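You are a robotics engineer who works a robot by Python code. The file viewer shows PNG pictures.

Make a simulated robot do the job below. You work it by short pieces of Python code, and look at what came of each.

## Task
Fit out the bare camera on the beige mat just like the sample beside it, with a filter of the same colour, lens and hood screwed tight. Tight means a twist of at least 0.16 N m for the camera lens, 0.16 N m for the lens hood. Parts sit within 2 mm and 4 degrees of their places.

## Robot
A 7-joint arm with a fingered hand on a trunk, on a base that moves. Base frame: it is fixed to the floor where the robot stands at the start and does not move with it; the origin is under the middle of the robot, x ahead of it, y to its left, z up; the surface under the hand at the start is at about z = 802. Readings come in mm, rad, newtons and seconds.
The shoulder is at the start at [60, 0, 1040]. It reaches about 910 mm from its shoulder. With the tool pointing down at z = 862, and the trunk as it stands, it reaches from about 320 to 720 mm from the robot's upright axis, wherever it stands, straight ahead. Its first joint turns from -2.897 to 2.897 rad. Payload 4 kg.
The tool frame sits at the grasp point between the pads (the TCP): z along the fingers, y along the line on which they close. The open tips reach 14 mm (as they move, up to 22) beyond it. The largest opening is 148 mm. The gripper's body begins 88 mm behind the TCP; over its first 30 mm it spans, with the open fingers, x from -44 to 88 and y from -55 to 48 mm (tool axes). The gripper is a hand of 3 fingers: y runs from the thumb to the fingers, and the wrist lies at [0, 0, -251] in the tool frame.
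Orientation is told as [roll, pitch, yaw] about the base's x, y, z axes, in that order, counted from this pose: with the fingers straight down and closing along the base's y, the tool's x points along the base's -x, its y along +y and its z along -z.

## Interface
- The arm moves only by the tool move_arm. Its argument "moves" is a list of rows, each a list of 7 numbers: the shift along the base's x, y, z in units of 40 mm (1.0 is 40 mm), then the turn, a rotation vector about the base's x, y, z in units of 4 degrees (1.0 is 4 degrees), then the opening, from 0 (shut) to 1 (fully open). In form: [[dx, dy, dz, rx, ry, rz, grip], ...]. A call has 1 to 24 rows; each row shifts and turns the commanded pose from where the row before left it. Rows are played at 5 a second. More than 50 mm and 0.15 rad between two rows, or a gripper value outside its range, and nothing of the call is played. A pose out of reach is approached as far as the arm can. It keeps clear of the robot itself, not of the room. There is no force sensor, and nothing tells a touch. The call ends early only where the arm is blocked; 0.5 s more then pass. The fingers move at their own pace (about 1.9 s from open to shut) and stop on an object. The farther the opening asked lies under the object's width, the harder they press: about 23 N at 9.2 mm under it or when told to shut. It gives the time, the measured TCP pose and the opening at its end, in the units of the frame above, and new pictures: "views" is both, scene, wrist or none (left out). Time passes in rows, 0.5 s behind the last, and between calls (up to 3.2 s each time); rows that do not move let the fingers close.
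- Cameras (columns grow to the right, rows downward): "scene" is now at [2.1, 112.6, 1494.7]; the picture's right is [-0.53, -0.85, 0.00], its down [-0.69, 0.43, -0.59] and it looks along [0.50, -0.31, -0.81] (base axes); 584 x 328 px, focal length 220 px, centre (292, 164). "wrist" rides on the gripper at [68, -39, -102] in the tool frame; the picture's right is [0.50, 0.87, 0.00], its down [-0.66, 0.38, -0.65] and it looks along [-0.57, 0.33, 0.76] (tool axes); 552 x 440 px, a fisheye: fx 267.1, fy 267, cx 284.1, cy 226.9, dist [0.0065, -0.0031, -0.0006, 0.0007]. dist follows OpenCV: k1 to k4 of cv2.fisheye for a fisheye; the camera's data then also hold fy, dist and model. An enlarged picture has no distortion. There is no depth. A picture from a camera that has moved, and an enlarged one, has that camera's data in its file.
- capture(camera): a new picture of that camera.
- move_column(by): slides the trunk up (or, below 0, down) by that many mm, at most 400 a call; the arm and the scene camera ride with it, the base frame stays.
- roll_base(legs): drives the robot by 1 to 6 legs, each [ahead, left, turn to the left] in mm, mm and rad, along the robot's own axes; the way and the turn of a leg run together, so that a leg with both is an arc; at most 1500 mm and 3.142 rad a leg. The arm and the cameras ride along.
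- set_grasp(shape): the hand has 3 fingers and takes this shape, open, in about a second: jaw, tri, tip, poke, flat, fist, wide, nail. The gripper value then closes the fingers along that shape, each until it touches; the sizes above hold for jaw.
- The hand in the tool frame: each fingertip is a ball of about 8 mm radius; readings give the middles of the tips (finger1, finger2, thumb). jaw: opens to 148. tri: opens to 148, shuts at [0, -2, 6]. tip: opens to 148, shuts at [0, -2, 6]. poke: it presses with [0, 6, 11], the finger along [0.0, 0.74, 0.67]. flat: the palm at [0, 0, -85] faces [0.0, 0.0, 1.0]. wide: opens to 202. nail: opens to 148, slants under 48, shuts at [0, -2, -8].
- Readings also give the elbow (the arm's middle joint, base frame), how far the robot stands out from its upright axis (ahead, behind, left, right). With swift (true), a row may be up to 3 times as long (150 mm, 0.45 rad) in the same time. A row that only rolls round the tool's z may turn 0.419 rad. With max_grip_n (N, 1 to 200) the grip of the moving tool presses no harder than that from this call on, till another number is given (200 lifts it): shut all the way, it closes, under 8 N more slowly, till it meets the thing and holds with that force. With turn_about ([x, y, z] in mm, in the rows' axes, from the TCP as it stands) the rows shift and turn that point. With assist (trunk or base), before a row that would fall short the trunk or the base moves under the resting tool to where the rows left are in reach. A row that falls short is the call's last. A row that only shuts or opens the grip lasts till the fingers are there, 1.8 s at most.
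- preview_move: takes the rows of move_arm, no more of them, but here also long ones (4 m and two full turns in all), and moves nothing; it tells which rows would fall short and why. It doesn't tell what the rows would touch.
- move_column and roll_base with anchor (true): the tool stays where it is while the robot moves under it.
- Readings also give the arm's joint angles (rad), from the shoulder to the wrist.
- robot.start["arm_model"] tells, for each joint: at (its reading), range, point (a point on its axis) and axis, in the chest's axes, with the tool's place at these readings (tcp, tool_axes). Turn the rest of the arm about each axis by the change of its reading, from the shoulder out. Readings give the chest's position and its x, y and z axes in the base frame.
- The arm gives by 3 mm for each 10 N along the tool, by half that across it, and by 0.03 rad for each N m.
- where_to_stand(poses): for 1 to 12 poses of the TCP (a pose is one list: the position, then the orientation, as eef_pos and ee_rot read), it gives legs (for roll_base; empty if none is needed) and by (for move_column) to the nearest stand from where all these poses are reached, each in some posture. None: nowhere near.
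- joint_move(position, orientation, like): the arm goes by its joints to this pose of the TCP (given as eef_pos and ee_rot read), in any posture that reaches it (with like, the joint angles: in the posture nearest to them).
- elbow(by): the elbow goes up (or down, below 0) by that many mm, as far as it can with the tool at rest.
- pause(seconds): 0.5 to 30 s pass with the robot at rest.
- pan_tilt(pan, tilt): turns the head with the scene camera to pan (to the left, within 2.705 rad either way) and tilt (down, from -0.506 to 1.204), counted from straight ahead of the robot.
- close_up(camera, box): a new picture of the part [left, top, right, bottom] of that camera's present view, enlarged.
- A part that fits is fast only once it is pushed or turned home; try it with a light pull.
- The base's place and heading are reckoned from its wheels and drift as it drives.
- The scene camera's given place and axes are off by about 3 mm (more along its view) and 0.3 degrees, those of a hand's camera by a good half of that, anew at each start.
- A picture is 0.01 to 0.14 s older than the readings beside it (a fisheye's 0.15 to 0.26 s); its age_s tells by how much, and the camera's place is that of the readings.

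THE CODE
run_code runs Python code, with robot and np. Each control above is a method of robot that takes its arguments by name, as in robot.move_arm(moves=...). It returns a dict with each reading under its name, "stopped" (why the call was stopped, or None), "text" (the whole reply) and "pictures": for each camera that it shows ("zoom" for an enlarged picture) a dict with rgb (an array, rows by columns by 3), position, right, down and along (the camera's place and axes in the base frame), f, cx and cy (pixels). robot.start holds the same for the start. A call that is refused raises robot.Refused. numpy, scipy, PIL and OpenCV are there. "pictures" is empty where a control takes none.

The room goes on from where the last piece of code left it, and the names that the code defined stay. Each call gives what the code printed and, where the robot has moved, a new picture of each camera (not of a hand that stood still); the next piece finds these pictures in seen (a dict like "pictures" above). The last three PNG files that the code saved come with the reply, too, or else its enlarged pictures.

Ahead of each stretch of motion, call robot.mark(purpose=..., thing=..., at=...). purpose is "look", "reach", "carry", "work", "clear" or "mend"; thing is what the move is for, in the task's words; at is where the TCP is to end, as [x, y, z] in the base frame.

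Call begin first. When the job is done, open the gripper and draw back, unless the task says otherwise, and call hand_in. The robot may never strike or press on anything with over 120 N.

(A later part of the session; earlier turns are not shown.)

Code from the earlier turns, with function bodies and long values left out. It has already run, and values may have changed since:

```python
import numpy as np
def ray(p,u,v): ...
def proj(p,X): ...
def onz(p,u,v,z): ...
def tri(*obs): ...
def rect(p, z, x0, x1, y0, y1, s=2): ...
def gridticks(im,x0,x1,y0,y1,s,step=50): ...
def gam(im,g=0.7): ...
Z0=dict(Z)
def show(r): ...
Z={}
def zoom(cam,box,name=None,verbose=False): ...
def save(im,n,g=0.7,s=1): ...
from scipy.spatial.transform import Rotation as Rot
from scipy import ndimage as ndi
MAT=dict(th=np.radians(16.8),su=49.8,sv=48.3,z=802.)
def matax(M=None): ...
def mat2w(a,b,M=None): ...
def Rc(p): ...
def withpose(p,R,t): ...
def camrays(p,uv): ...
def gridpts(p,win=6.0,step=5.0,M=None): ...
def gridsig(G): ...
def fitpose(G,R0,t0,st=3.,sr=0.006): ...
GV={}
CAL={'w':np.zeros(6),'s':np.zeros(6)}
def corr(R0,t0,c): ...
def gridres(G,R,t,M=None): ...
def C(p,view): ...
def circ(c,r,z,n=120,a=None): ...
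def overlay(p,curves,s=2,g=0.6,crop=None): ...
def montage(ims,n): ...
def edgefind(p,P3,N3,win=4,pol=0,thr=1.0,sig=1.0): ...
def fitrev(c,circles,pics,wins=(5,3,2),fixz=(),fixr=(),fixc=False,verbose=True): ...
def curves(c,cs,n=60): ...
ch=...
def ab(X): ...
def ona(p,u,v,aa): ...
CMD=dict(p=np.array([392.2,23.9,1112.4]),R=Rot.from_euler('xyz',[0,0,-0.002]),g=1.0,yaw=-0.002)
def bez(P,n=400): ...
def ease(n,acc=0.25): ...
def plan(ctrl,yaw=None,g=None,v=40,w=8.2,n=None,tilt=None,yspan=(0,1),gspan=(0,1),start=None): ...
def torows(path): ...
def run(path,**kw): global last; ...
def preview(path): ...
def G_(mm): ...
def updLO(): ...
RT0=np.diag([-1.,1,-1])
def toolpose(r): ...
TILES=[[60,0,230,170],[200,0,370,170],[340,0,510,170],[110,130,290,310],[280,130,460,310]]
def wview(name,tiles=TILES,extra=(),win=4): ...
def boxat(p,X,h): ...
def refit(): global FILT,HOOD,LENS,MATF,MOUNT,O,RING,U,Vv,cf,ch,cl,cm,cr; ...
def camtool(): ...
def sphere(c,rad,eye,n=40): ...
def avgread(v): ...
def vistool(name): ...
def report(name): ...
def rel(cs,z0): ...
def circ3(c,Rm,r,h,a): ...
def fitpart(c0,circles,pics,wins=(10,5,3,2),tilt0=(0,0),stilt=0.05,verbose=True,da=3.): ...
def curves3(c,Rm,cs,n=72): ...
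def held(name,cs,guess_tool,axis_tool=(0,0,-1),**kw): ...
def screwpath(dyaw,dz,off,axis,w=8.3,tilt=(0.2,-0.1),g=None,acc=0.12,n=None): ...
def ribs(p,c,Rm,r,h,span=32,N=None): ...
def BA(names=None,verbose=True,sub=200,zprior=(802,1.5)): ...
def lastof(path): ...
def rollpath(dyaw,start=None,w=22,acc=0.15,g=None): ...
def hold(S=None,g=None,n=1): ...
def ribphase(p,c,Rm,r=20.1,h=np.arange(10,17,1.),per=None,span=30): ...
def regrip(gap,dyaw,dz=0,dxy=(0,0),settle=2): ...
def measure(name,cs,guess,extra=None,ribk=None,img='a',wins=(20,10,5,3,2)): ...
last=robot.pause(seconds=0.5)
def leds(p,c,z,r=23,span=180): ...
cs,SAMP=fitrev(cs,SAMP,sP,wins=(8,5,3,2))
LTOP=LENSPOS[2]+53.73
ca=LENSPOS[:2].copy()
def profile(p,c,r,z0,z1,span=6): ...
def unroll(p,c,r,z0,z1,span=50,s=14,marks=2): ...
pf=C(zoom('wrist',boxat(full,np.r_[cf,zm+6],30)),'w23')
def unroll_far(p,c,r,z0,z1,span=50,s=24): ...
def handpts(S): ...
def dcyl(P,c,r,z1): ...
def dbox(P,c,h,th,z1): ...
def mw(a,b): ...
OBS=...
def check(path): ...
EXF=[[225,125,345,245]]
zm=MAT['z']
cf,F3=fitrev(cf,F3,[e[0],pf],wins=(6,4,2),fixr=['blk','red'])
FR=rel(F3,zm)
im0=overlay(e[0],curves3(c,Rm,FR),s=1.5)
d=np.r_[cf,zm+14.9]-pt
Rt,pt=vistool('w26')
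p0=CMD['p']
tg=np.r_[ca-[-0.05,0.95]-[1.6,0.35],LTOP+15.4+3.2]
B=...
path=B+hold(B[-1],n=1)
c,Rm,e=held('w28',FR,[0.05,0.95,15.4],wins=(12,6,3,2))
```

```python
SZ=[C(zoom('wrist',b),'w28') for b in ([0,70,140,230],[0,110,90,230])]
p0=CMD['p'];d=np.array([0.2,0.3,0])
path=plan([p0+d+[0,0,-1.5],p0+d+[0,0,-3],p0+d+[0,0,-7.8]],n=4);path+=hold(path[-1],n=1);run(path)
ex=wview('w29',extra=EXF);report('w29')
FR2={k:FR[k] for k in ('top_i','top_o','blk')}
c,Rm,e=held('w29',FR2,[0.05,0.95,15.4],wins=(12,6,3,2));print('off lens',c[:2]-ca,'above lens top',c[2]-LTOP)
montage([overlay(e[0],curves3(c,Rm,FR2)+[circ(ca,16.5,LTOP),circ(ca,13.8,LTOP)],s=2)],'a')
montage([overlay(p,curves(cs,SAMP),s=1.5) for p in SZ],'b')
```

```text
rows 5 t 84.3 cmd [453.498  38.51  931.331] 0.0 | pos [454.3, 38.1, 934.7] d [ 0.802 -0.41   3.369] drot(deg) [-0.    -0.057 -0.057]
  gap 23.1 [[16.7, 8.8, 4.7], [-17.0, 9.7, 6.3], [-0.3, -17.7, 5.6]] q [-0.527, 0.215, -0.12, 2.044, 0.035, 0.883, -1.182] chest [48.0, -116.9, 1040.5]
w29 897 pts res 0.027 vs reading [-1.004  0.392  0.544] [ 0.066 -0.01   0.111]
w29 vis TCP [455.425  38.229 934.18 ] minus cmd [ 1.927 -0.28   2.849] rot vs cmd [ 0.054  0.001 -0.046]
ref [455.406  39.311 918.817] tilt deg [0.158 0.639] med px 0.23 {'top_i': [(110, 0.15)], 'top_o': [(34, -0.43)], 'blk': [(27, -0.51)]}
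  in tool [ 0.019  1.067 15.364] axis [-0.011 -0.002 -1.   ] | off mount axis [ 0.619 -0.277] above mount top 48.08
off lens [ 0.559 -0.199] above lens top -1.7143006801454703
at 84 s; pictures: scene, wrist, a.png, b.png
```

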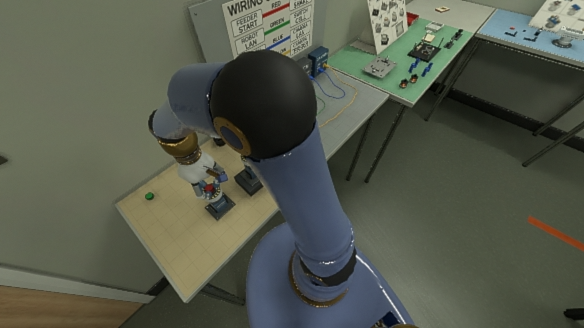

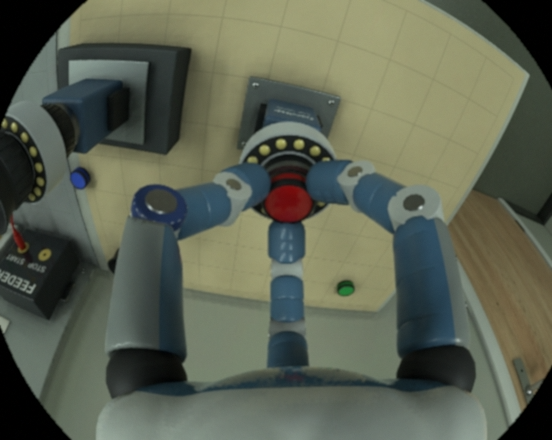

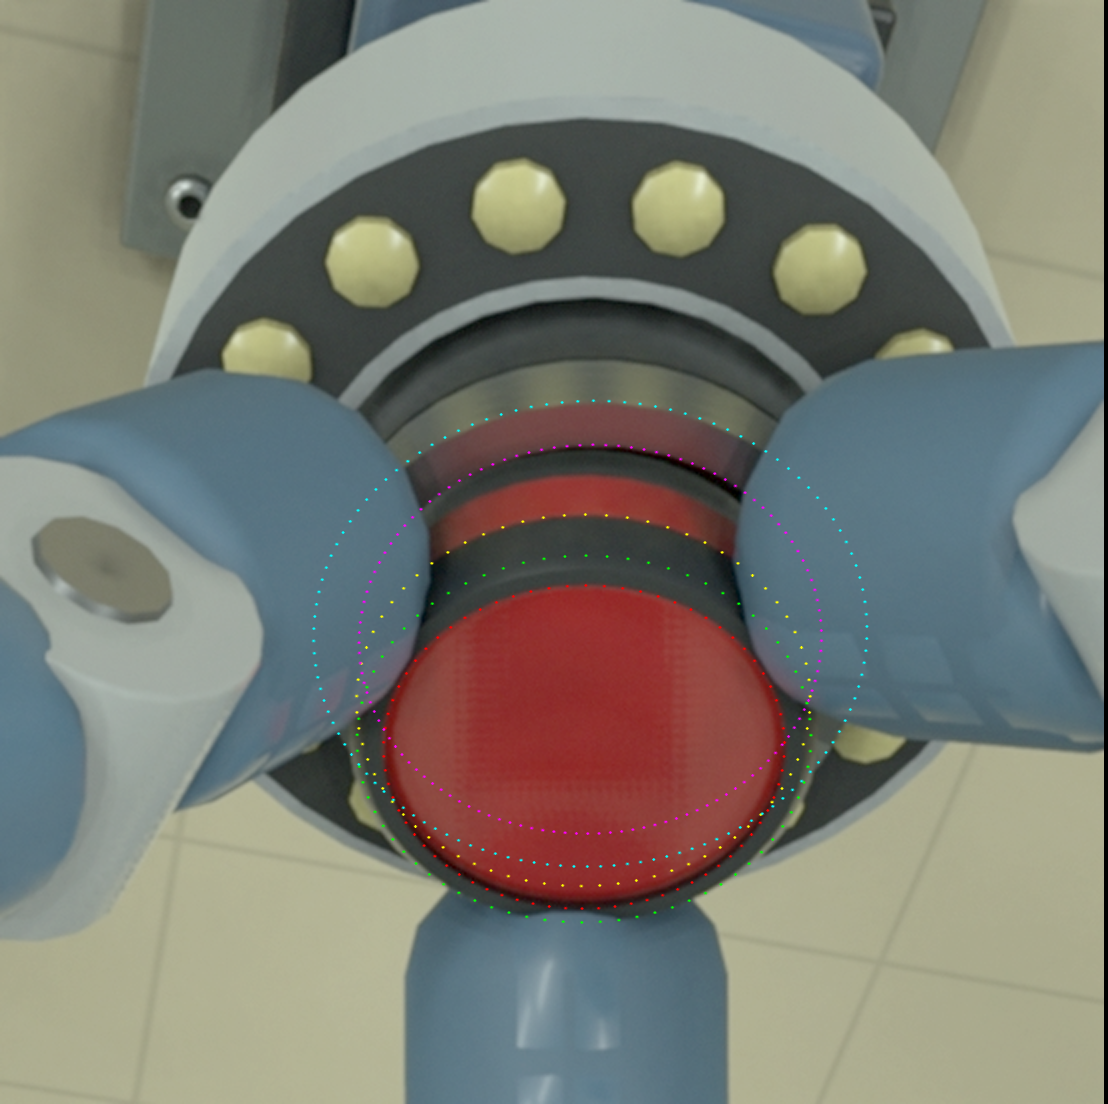

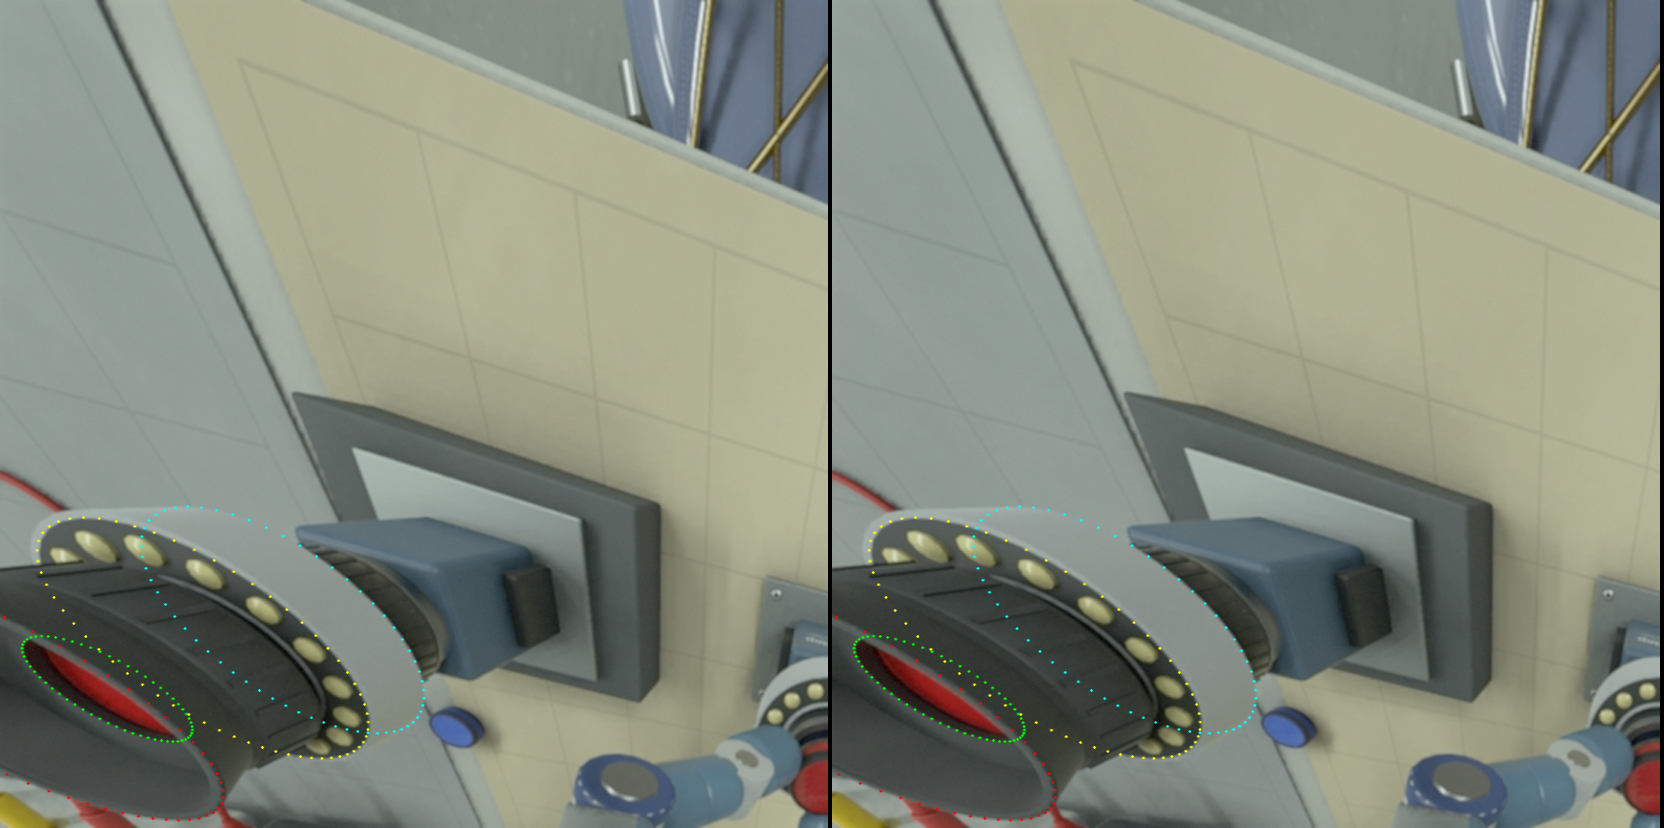

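```python
p0=CMD['p']
path=plan([p0+[-0.45,0.2,-0.2]],n=1);path+=hold(path[-1],g=G_(36),n=1);run(path)
ex=wview('w30',extra=EXF);report('w30')
Rt,pt=vistool('w30');e=[C(p,'w30') for p in GV['w30']['extra']]
c,Rm=fitpart(np.r_[ca,LTOP-5],FR2,e,wins=(12,6,3,2));print('off lens',c[:2]-ca,'above lens top',c[2]-LTOP)
montage([overlay(e[0],curves3(c,Rm,FR2)+[circ(ca,16.5,LTOP),circ(ca,13.8,LTOP)],s=2)],'a')
```

```text
rows 2 t 85.7 cmd [453.048  38.71  931.131] 0.0 | pos [456.8, 39.2, 933.7] d [3.752 0.49  2.569] drot(deg) [-0.    -0.172 -0.057]
  gap 34.1 [[23.7, 13.3, 6.4], [-23.0, 13.0, 5.5], [0.3, -24.2, 5.5]] q [-0.527, 0.216, -0.12, 2.047, 0.035, 0.88, -1.18] chest [48.2, -116.9, 1040.4]
w30 861 pts res 0.025 vs reading [-1.003 -0.144 -0.111] [ 0.038 -0.018  0.11 ]
w30 vis TCP [455.482  38.244 932.843] minus cmd [ 2.434 -0.465  1.711] rot vs cmd [ 0.027 -0.031 -0.046]
ref [455.554  39.502 915.894] tilt deg [ 0.207 -0.376] med px 0.21 {'top_i': [(119, 0.07)], 'top_o': [(38, 0.05)], 'blk': [(34, -0.38)]}
off lens [ 0.707 -0.008] above lens top -4.636989559569656
at 86 s; pictures: scene, wrist, a.png
```

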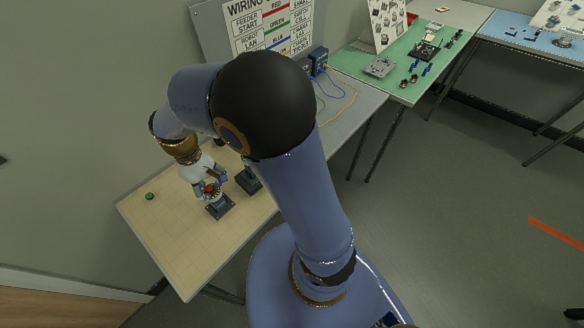

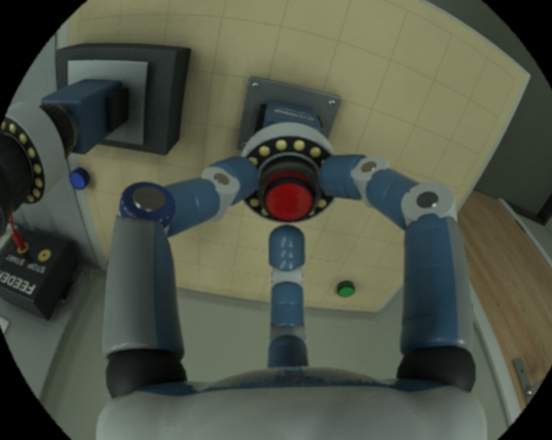

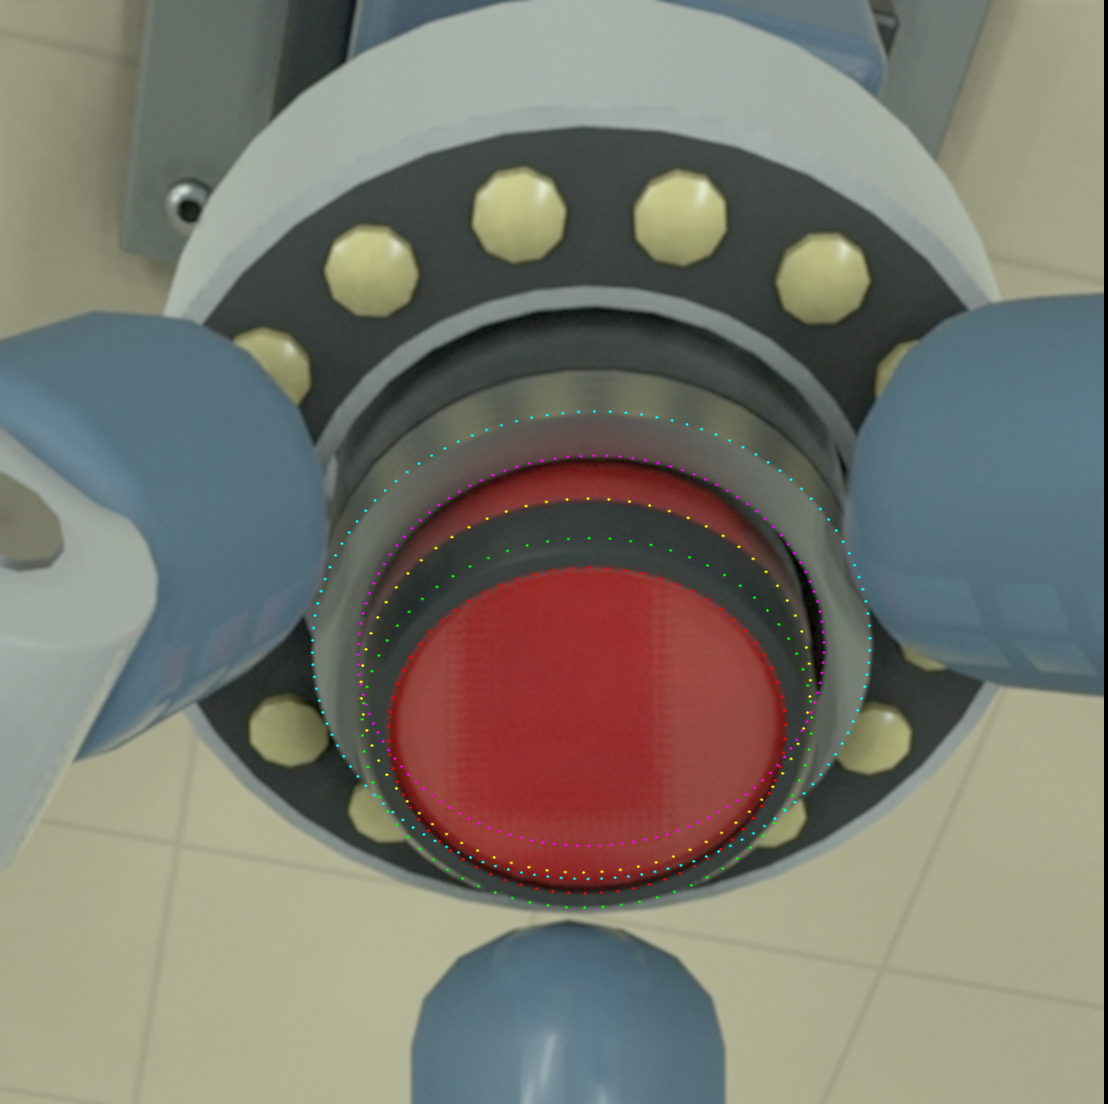

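```python
FILTPOS=c.copy()
sz=zoom('scene',[135,85,235,205]);sz=withpose(sz,*corr(Rc(sz),np.array(sz['position']),CAL['s']))
T=np.array(last['eef_pos']);W=T+[0,0,251];eye=sz['position']
montage([overlay(sz,[sphere(W,40,eye,80),sphere(W,50,eye,80),sphere(W,60,eye,80),circ(T,50,T[2]+195,80),circ(T,50,T[2]+100,80),circ(T,70,T[2]+28,80)],s=3.2)],'a')
```

```text
at 86 s; pictures: a.png
```

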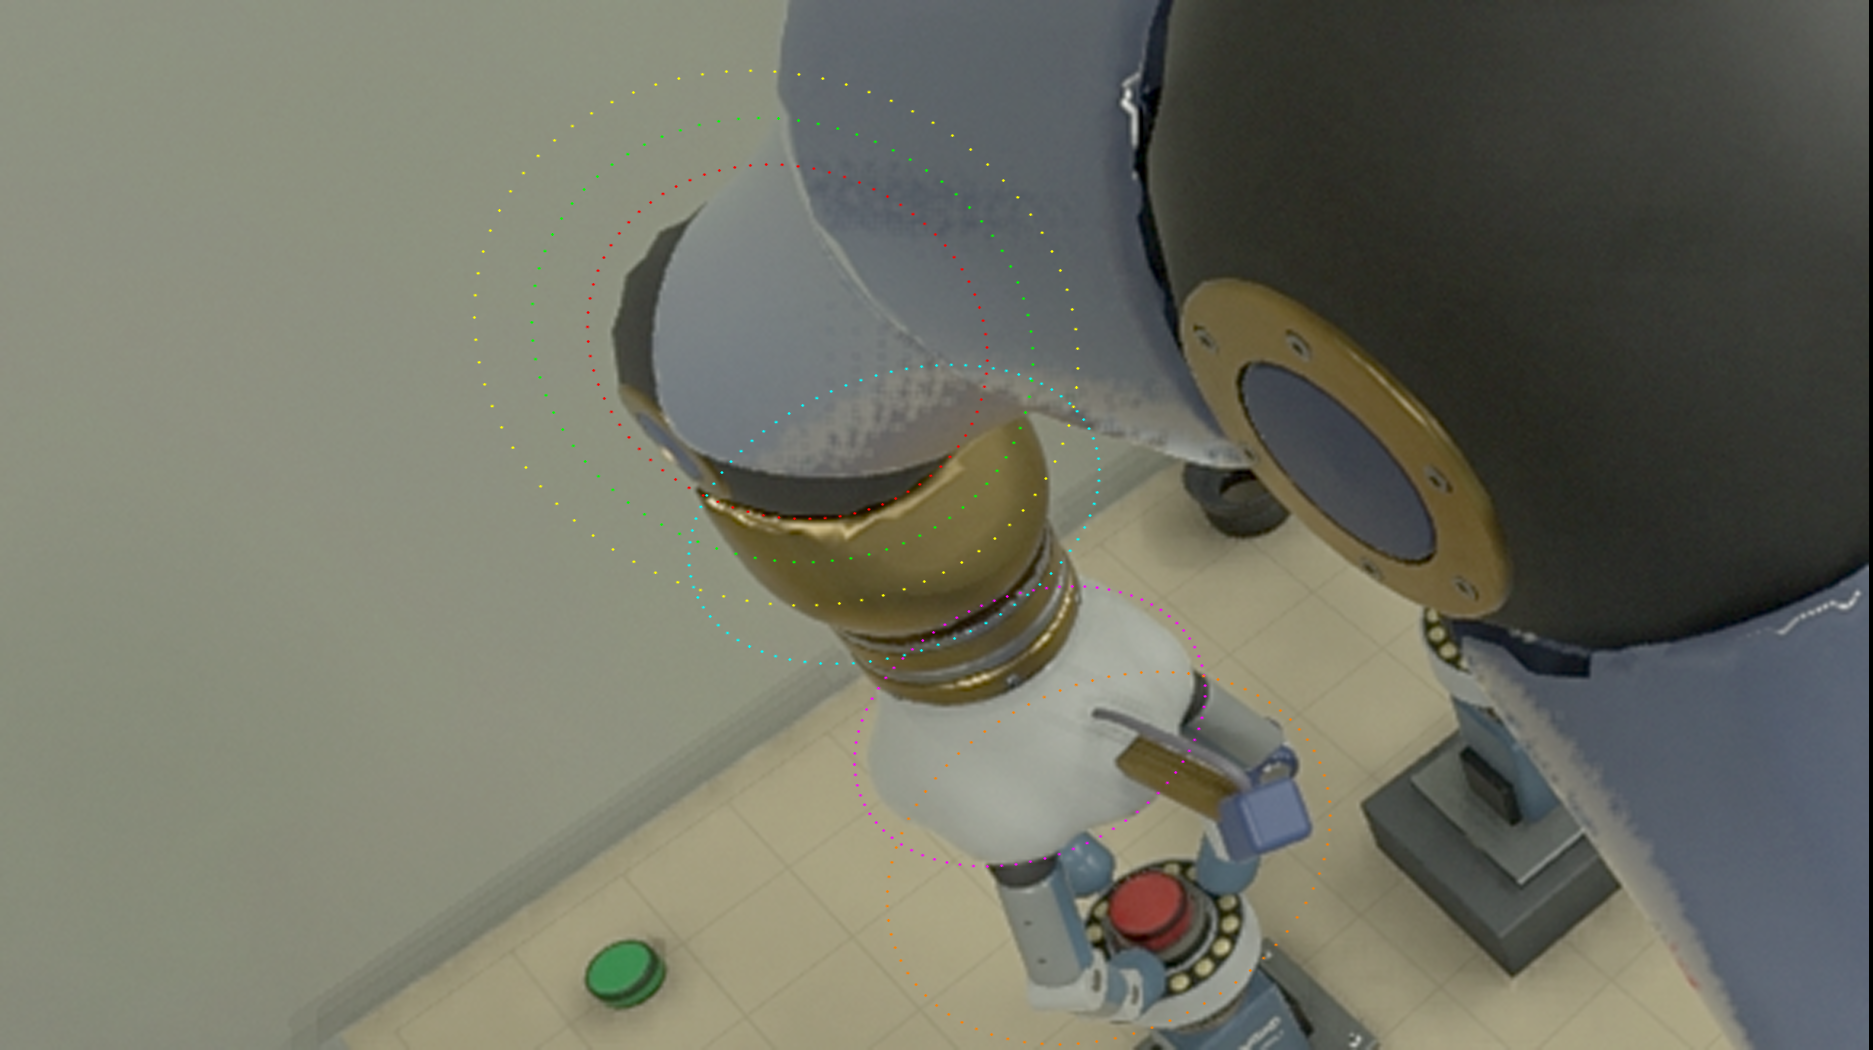

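```python
fz=C(zoom('wrist',[0,215,130,330]),'w30')
def abgrid(z,A,Bs):
    out=[]
    for b in Bs: out.append(np.array([np.r_[mw(a,b),z] for a in np.arange(A[0],A[1]+1,5)]))
    return out
montage([overlay(fz,abgrid(801,(340,480),(0,-20,-40,-60,-80))+[np.array([np.r_[mw(a,b),801] for a in (360,400,440) for b in np.arange(-80,1,5)])],s=2.4,g=0.55)],'a')
```

```text
at 86 s; pictures: a.png
```

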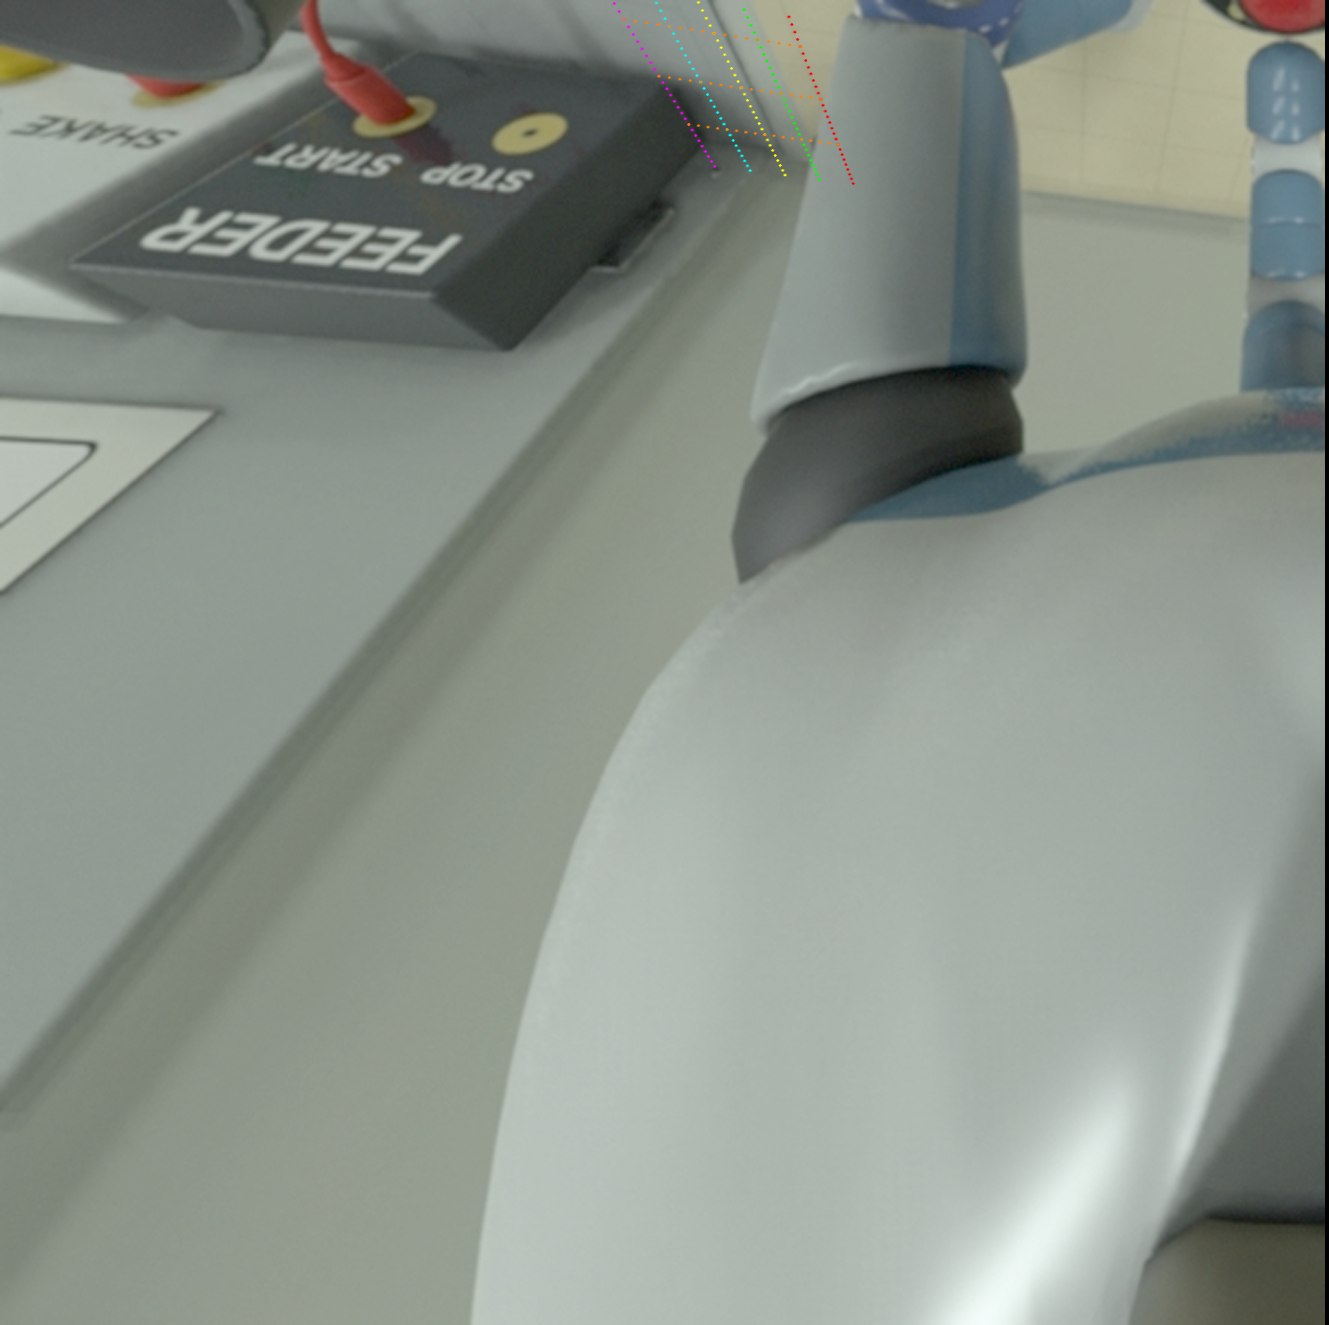

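```python
OBS['lens']=lambda P:dcyl(P,ca,16.5,927.5)
OBS['feeder']=lambda P:dbox(P,mw(430,-260),[30,200],MAT['th'],910)
p0=CMD['p'];tg=np.r_[ch-[2.0,0.3],MAT['z']+48]
B=plan([p0+[0,0,45],p0+[15,0,70],np.r_[600,10,1000],np.r_[tg[:2]-[12,-2],960],np.r_[tg[:2],920],tg],yaw=40,g=G_(63),v=38,yspan=(0.15,0.7),gspan=(0.0,0.5))
print(np.array([q[0] for q in B]));check(B);check(B+plan([np.r_[tg[:2],MAT['z']+15]],start=B[-1]))
path=B+hold(B[-1],n=1);pv=robot.preview_move(moves=torows(path+plan([np.r_[tg[:2],MAT['z']+15]],start=B[-1])))['text'];print(pv)
```

```text
[[453.154  38.705 936.433]
 [455.823  38.355 952.052]
 [472.426  34.762 971.643]
 [506.421  25.058 982.159]
 [541.521  13.211 983.734]
 [576.113   0.162 980.624]
 [609.857 -13.731 973.911]
 [642.432 -28.179 963.586]
 [673.158 -42.736 948.785]
 [700.182 -56.271 927.428]
 [718.53  -65.708 896.948]
 [723.63  -68.168 871.13 ]
 [724.354 -68.442 855.244]
 [724.387 -68.45  849.942]]
{'lens': -2.2, 'ring': 3.1, 'body': 52.1, 'sample': 50.3, 'pedestal': 99.7, 'wall': 14.6, 'board': 14.1, 'feeder': 25.6}
{'lens': -2.2, 'ring': 3.1, 'body': 52.1, 'sample': 50.3, 'pedestal': 99.7, 'wall': 14.6, 'board': 14.1, 'feeder': 25.6}
every row is in reach
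fingertips at the last pose, as now bent (base frame): [[699.0, -73.0, 812.0], [735.0, -43.0, 812.0], [741.0, -87.0, 812.0]]
at 86 s; pictures: scene, wrist
```

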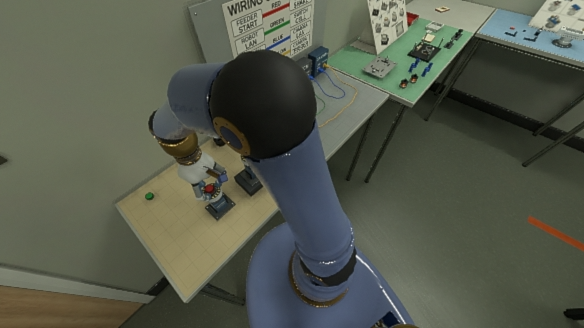

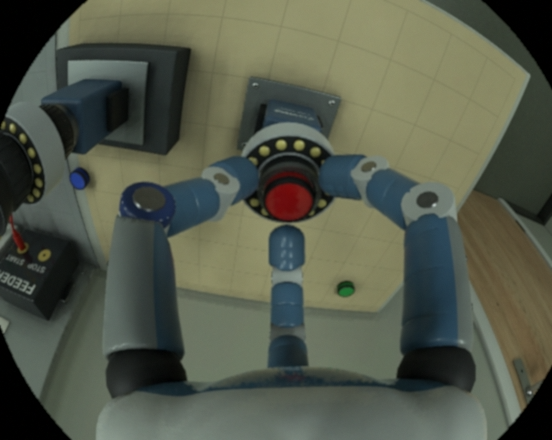

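```python
robot.mark(purpose='reach',thing='lens hood',at=[726.4,-68.2,817.5])
run(path)
EXH=[[205,95,365,255]]
ex=wview('w31',tiles=TILES+[[170,40,400,200]],extra=EXH);report('w31')
e=[C(p,'w31') for p in GV['w31']['extra']];zm=MAT['z']
H2=dict(top_o=[24.95,zm+26.6,(70,180)],hole=[11.2,zm+15.9,'all'],bot=[20.5,zm,(0,45)])
ch,H2=fitrev(ch,H2,[e[0],C(Z['w_hood'],'w1'),C(Z0['s_hood'],'s0')],wins=(8,4,2),fixz=['bot'])
montage([overlay(e[0],curves(ch,H2),s=2,g=0.45)],'a');save(zoom('scene',[170,85,267,160]),'b',0.6,2)
```

```text
rows 15 t 88.9 cmd [724.387 -68.45  849.942] 40.0 | pos [724.4, -67.9, 850.0] d [0.013 0.55  0.058] drot(deg) [-0.147  0.176 -0.237]
  gap 61.6 [[33.9, 19.8, 5.6], [-34.7, 20.3, 5.7], [0.2, -39.0, 6.1]] q [-0.098, 1.019, -0.045, 0.929, 0.04, 1.199, -2.206] chest [48.2, -117.0, 1040.2]
w31 344 pts res 0.016 vs reading [ 2.073 -0.658  4.166] [0.073 0.086 0.157]
w31 vis TCP [726.572 -68.654 854.239] minus cmd [ 2.185 -0.204  4.297] rot vs cmd [-0.023  0.216 -0.041]
centre [726.388 -68.165] {'top_o': [24.89, 828.68], 'hole': [11.1, 817.76], 'bot': [20.58, 801.94]} med px 0.15 n 493
at 89 s; pictures: scene, wrist, a.png, b.png
```

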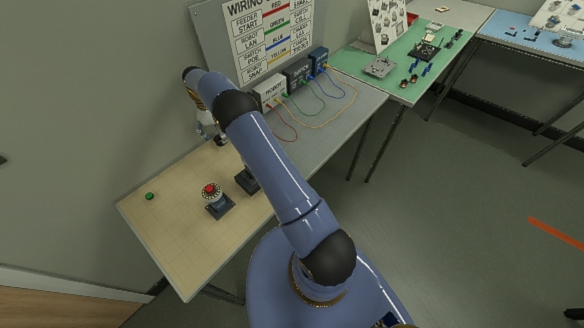

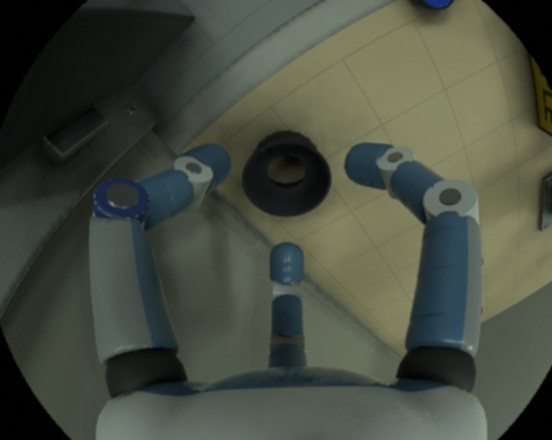

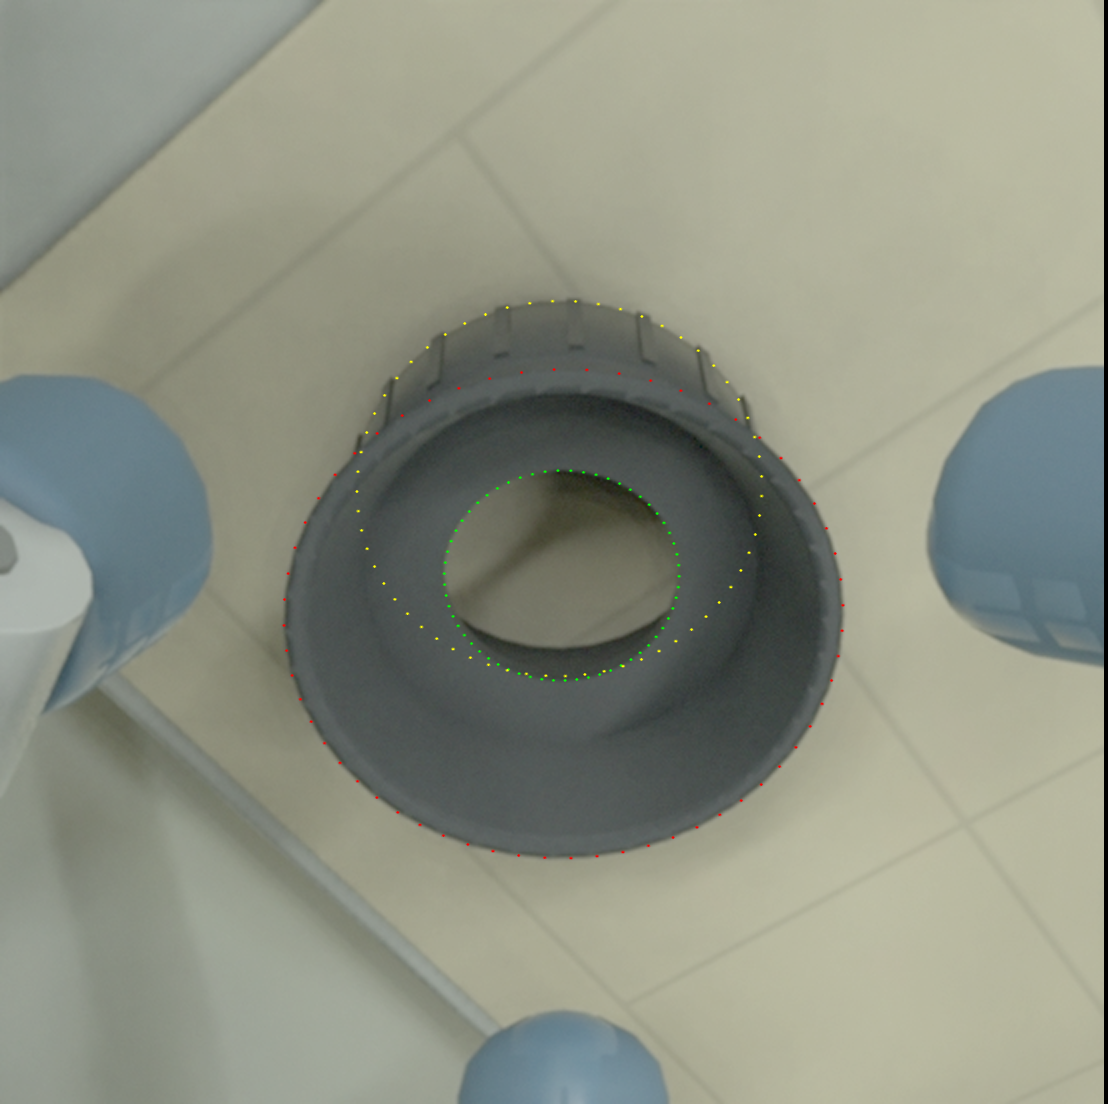

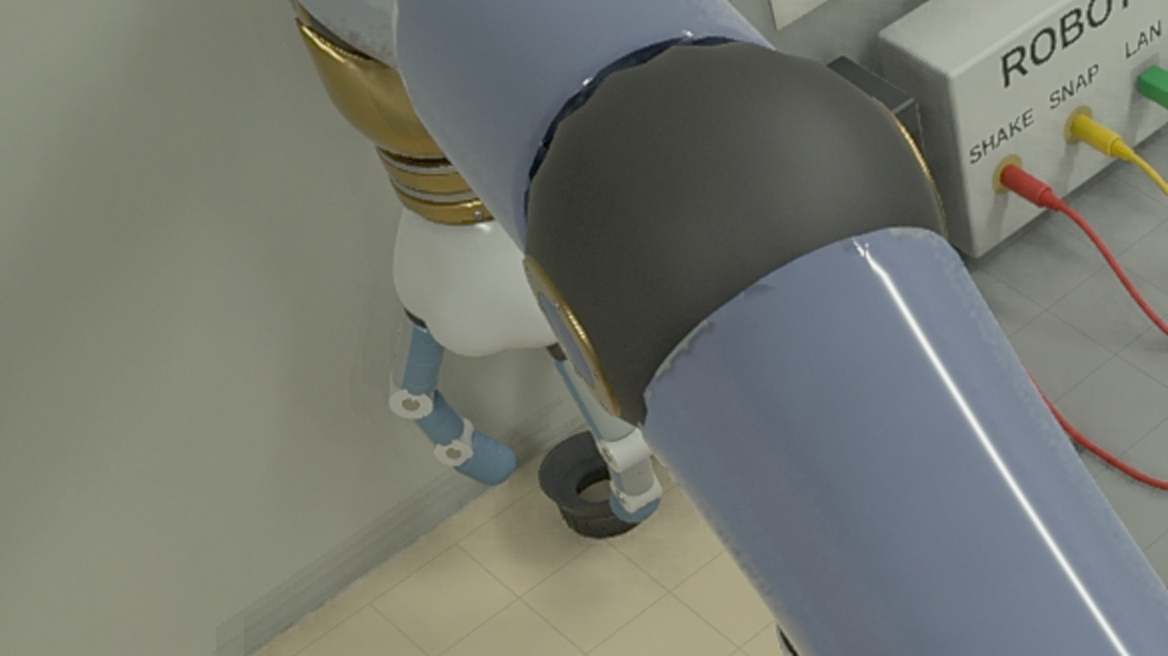

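```python
p0=CMD['p']
path=plan([np.r_[p0[:2]+[-0.1,0.4],840],np.r_[p0[:2]+[-0.1,0.4],zm+14.8]],v=12,tilt=(0,-0.1));path+=hold(path[-1],n=1);path+=hold(path[-1],g=0,n=4)
run(path,max_grip_n=12)
EXH=[[195,130,375,310],[240,140,330,200]]
ex=wview('w32',tiles=TILES+[[170,40,400,200]],extra=EXH);report('w32')
HR=rel(H2,zm);HR['top_o'][2]=(60,180);HR['bot'][2]=(0,25)
Rt,pt=vistool('w32')
c,Rm,e=held('w32',HR,Rt.T@(np.r_[ch,zm]-pt),wins=(12,6,3,2));print(c[:2]-ch,c[2]-zm)
print(ribphase(e[1],c,Rm,r=20.9,h=np.arange(3,9,1.)))
montage([overlay(e[0],curves3(c,Rm,HR),s=1.5,g=0.45),overlay(e[1],[],s=1.5,g=0.45)],'a')
```

```text
rows 9 t 92.1 cmd [724.287 -68.05  816.742] 40.0 | pos [725.4, -67.4, 816.1] d [ 1.113  0.65  -0.642] drot(deg) [-0.073  0.188 -0.237]
  gap 33.8 [[21.8, 13.2, 5.7], [-22.2, 14.7, 5.8], [-0.3, -23.3, 5.4]] q [-0.096, 1.061, -0.04, 0.949, 0.037, 1.133, -2.204] chest [48.3, -116.9, 1040.2]
w32 212 pts res 0.016 vs reading [-0.776  0.478 -0.668] [0.055 0.061 0.083]
w32 vis TCP [725.674 -67.553 817.371] minus cmd [1.387 0.497 0.629] rot vs cmd [-0.097  0.183 -0.053]
ref [724.828 -63.436 802.21 ] tilt deg [11.275  3.082] med px 0.59 {'top_o': [(49, -0.44)], 'hole': [(66, 0.3), (6, -0.04)], 'bot': [(17, 0.03), (16, 0.09)]}
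  in tool [-2.028  3.705 15.155] axis [ 0.087 -0.184 -0.979] | off mount axis [ 270.041 -103.023] above mount top -68.53
[-1.56   4.729] 0.2684882556067123
ribs 21.0
(np.float64(11.30580753556316), 21)
at 92 s; pictures: scene, wrist, a.png
```

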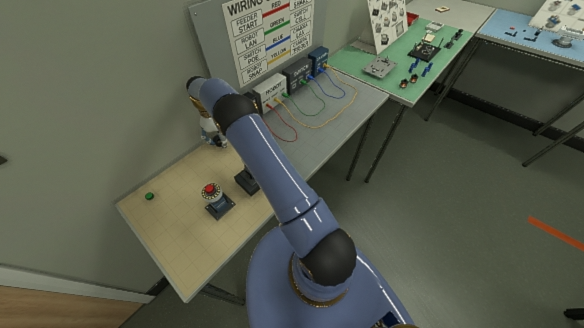

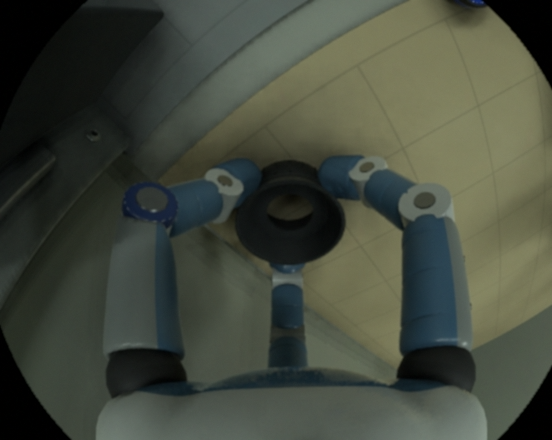

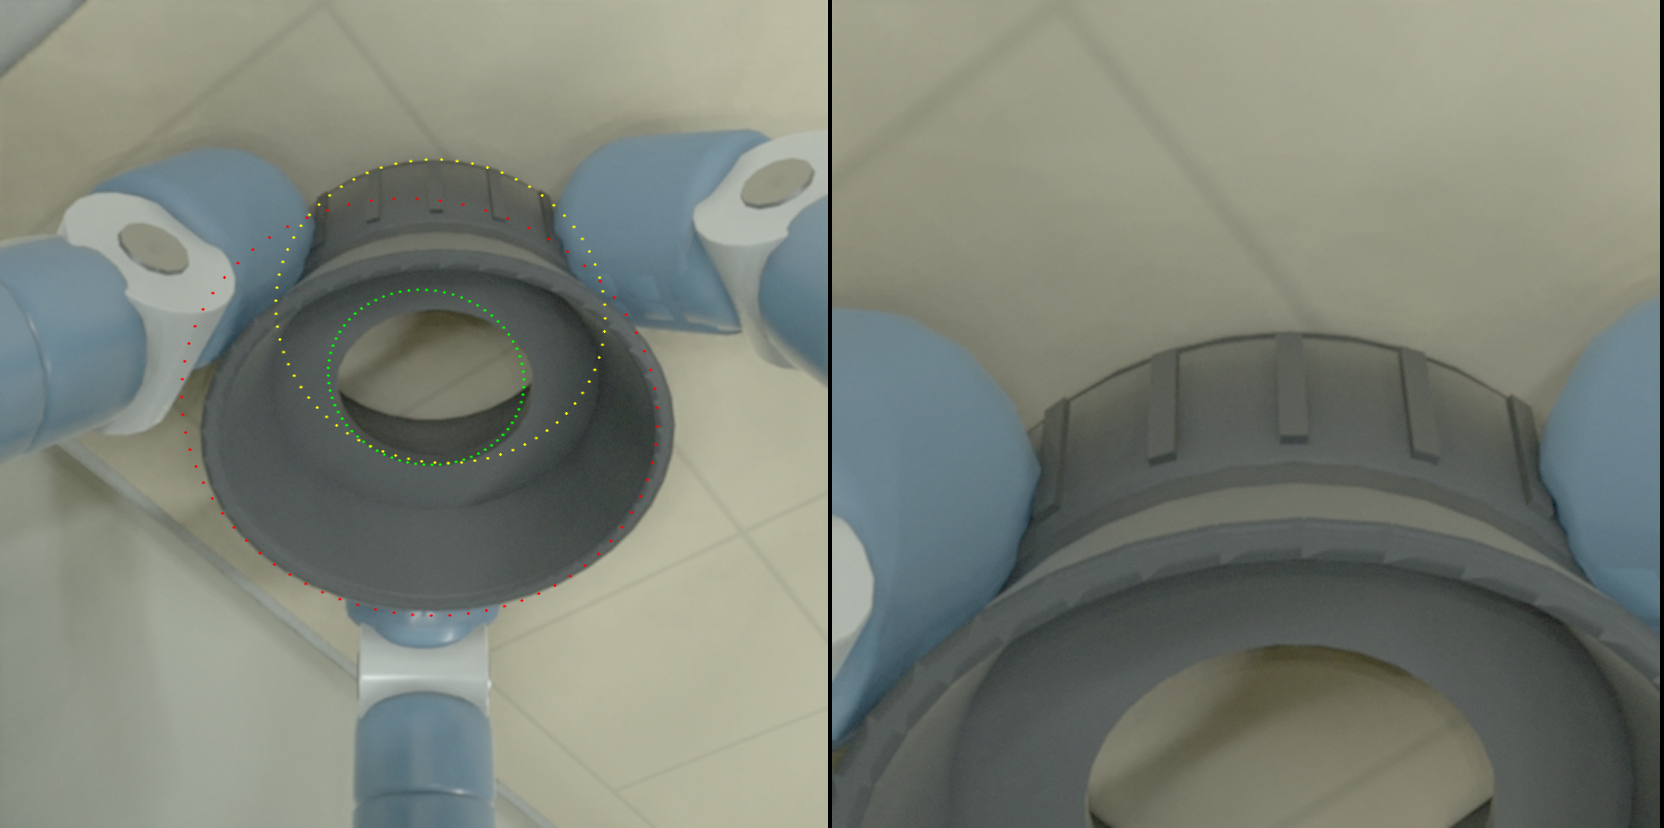

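```python
def coarse(c0,cs,p,rng=(4,4,3),step=0.5,Rm=np.eye(3)):
    g=gam(p['rgb'],0.5).astype(np.float32);gx=np.stack([ndi.gaussian_filter(g[...,k],2.0,order=(0,1)) for k in range(3)]);gy=np.stack([ndi.gaussian_filter(g[...,k],2.0,order=(1,0)) for k in range(3)])
    a0=np.arctan2(p['position'][1]-c0[1],p['position'][0]-c0[0]);P=[];Q=[]
    for v in cs.values():
        sd=v[2];lo,hi={'all':(0,180),'near':(0,75),'far':(105,180)}[sd] if isinstance(sd,str) else sd
        a=np.arange(-177,180,6.);a=np.radians(a[(np.abs(a)>=lo)&(np.abs(a)<=hi)])+a0;P.append(circ3(c0,Rm,v[0],v[1],a));Q.append(circ3(c0,Rm,v[0],v[1],a+.01))
    P=np.vstack(P);t=proj(p,np.vstack(Q))-proj(p,P);t/=np.linalg.norm(t,axis=1,keepdims=True)
    D=np.stack(np.meshgrid(*[np.arange(-r_,r_+.01,step) for r_ in rng],indexing='ij'),-1).reshape(-1,3)
    uv=proj(p,(P[None]+D[:,None]).reshape(-1,3)).reshape(len(D),len(P),2);u=np.clip(uv[...,0].astype(int),0,g.shape[1]-1);v=np.clip(uv[...,1].astype(int),0,g.shape[0]-1)
    s=np.sqrt(((gx[:,v,u]*t[:,1]-gy[:,v,u]*t[:,0])**2).mean(0));s=np.minimum(s,3).mean(1)
    return c0+D[np.argmax(s)]
def heldc(name,cs,guess,rng=(4,4,3),**kw):
    Rt,pt=vistool(name);c0=coarse(pt+Rt@np.array(guess,float),cs,C(GV[name]['extra'][0],name),rng)
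    return held(name,cs,Rt.T@(c0-pt),wins=(5,3,2),**kw)
c,Rm,e=heldc('w32',HR,[0,1,15.4]);print(c[:2]-ch,c[2]-zm)
montage([overlay(e[0],curves3(c,Rm,HR),s=1.5,g=0.45),overlay(e[1],curves3(c,Rm,HR),s=1.5,g=0.45)],'a')
```

```text
ref [725.067 -65.073 802.377] tilt deg [ 0.048 -0.065] med px 0.2 {'top_o': [(79, -0.09)], 'hole': [(111, 0.15), (58, 0.11)], 'bot': [(17, -0.05), (17, -0.03)]}
  in tool [-1.159  2.297 14.99 ] axis [ 0.004 -0.    -1.   ] | off mount axis [ 270.28 -104.66] above mount top -68.36
[-1.322  3.092] 0.43581299051800215
at 92 s; pictures: a.png
```

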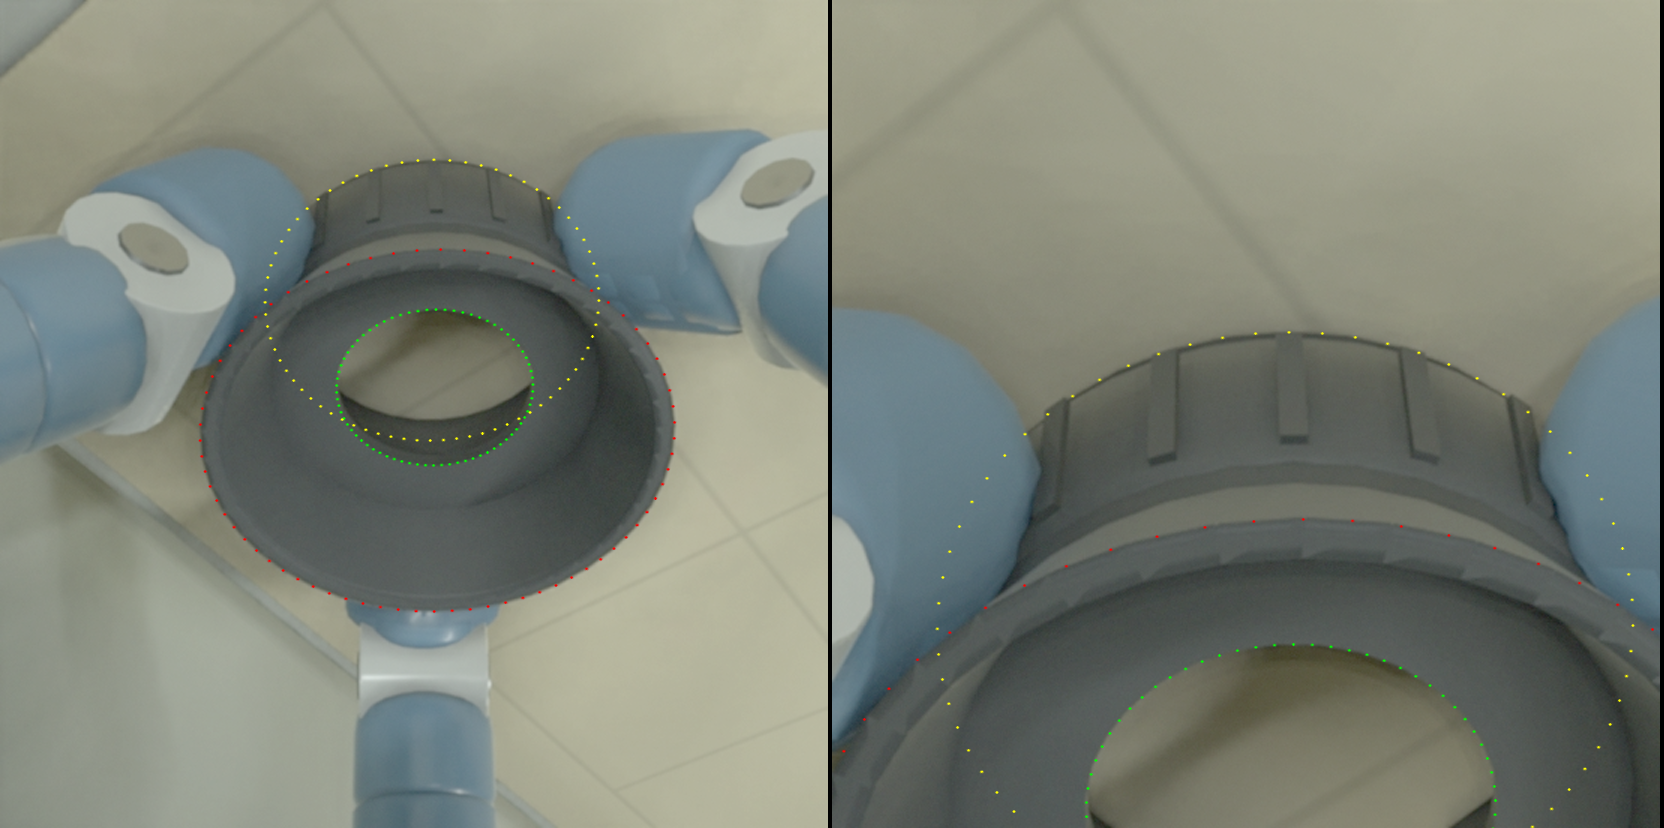

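```python
def offw(off,yaw): return (Rot.from_rotvec([0,0,np.radians(yaw)]).as_matrix()@RT0@np.r_[off,0])[:2]
p0=CMD['p'];tg=np.r_[ca-offw((-1.16,2.3),105)-[1.5,0.5],927.3+15+3]
A=plan([p0+[0,0,2]],n=1)
B=plan([p0+[0,0,70],p0+[-25,8,160],np.r_[590,20,1010],np.r_[tg[:2]+[10,0],1010],np.r_[tg[:2],975],tg],yaw=105,v=36,yspan=(0.3,0.92),start=A[-1],tilt=(0.1,0))
print(np.array([q[0] for q in B]));check(A+B)
path=A+B+hold(B[-1],n=2);pv=robot.preview_move(moves=torows(path))['text'];print(pv)
if 'every row is in reach' in pv:
    robot.mark(purpose='carry',thing='lens hood',at=[457.3,39,932])
    run(path)
    ex=wview('w33',extra=EXH);report('w33')
    c,Rm,e=heldc('w33',HR,[-1.16,2.3,15.5]);print('off lens',c[:2]-ca,'above lens top',c[2]-LTOP)
    montage([overlay(e[0],curves3(c,Rm,HR)+[circ(ca,16.5,LTOP)],s=1.5,g=0.45),overlay(e[1],curves3(c,Rm,HR),s=1.5,g=0.45)],'a')
```

```text
[[724.262 -68.041 822.068]
 [723.869 -67.889 832.037]
 [722.068 -67.08  848.544]
 [716.91  -64.506 871.078]
 [705.616 -58.581 898.098]
 [689.565 -50.146 921.856]
 [669.759 -40.013 941.834]
 [647.209 -28.961 958.084]
 [622.683 -17.573 970.887]
 [596.709  -6.256 980.512]
 [569.647   4.692 987.081]
 [541.768  15.016 990.465]
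 [513.381  24.43  990.069]
 [485.235  32.448 984.143]
 [465.755  36.919 972.554]
 [457.394  38.331 958.473]
 [455.934  38.482 948.626]
 [455.87   38.484 945.3  ]]
{'lens': -0.0, 'ring': 15.5, 'body': 64.5, 'sample': 60.6, 'pedestal': 117.5, 'wall': 14.7, 'board': 23.6, 'feeder': 29.8}
every row is in reach
fingertips at the last pose, as now bent (base frame): [[450.0, 14.0, 940.0], [437.0, 57.0, 940.0], [479.0, 45.0, 940.0]]
rows 21 t 96.5 cmd [455.87   38.484 945.3  ] 105.0 | pos [456.2, 37.1, 946.8] d [ 0.33  -1.384  1.5  ] drot(deg) [ 0.025 -0.026 -0.092]
  gap 33.8 [[22.0, 12.2, 5.5], [-22.2, 14.7, 5.8], [-0.3, -23.3, 5.4]] q [-0.194, 0.204, 0.246, 2.025, -0.059, 0.92, -2.93] chest [47.4, -115.9, 1041.9]
w33 781 pts res 0.03 vs reading [-0.277  0.123  0.631] [ 0.06  -0.023  0.119]
w33 vis TCP [456.78   38.202 946.672] minus cmd [ 0.91  -0.282  1.372] rot vs cmd [0.007 0.042 0.087]
ref [454.457  38.651 931.803] tilt deg [ 0.252 -0.009] med px 0.29 {'top_o': [(80, -0.03)], 'hole': [(117, -0.16), (59, 0.14)], 'bot': [(17, -0.13), (17, 0.07)]}
  in tool [-1.009  2.122 14.872] axis [ 0.002  0.002 -1.   ] | off mount axis [-0.33  -0.936] above mount top 61.06
off lens [-0.391 -0.858] above lens top 11.271451171569197
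at 97 s; pictures: scene, wrist, a.png
```

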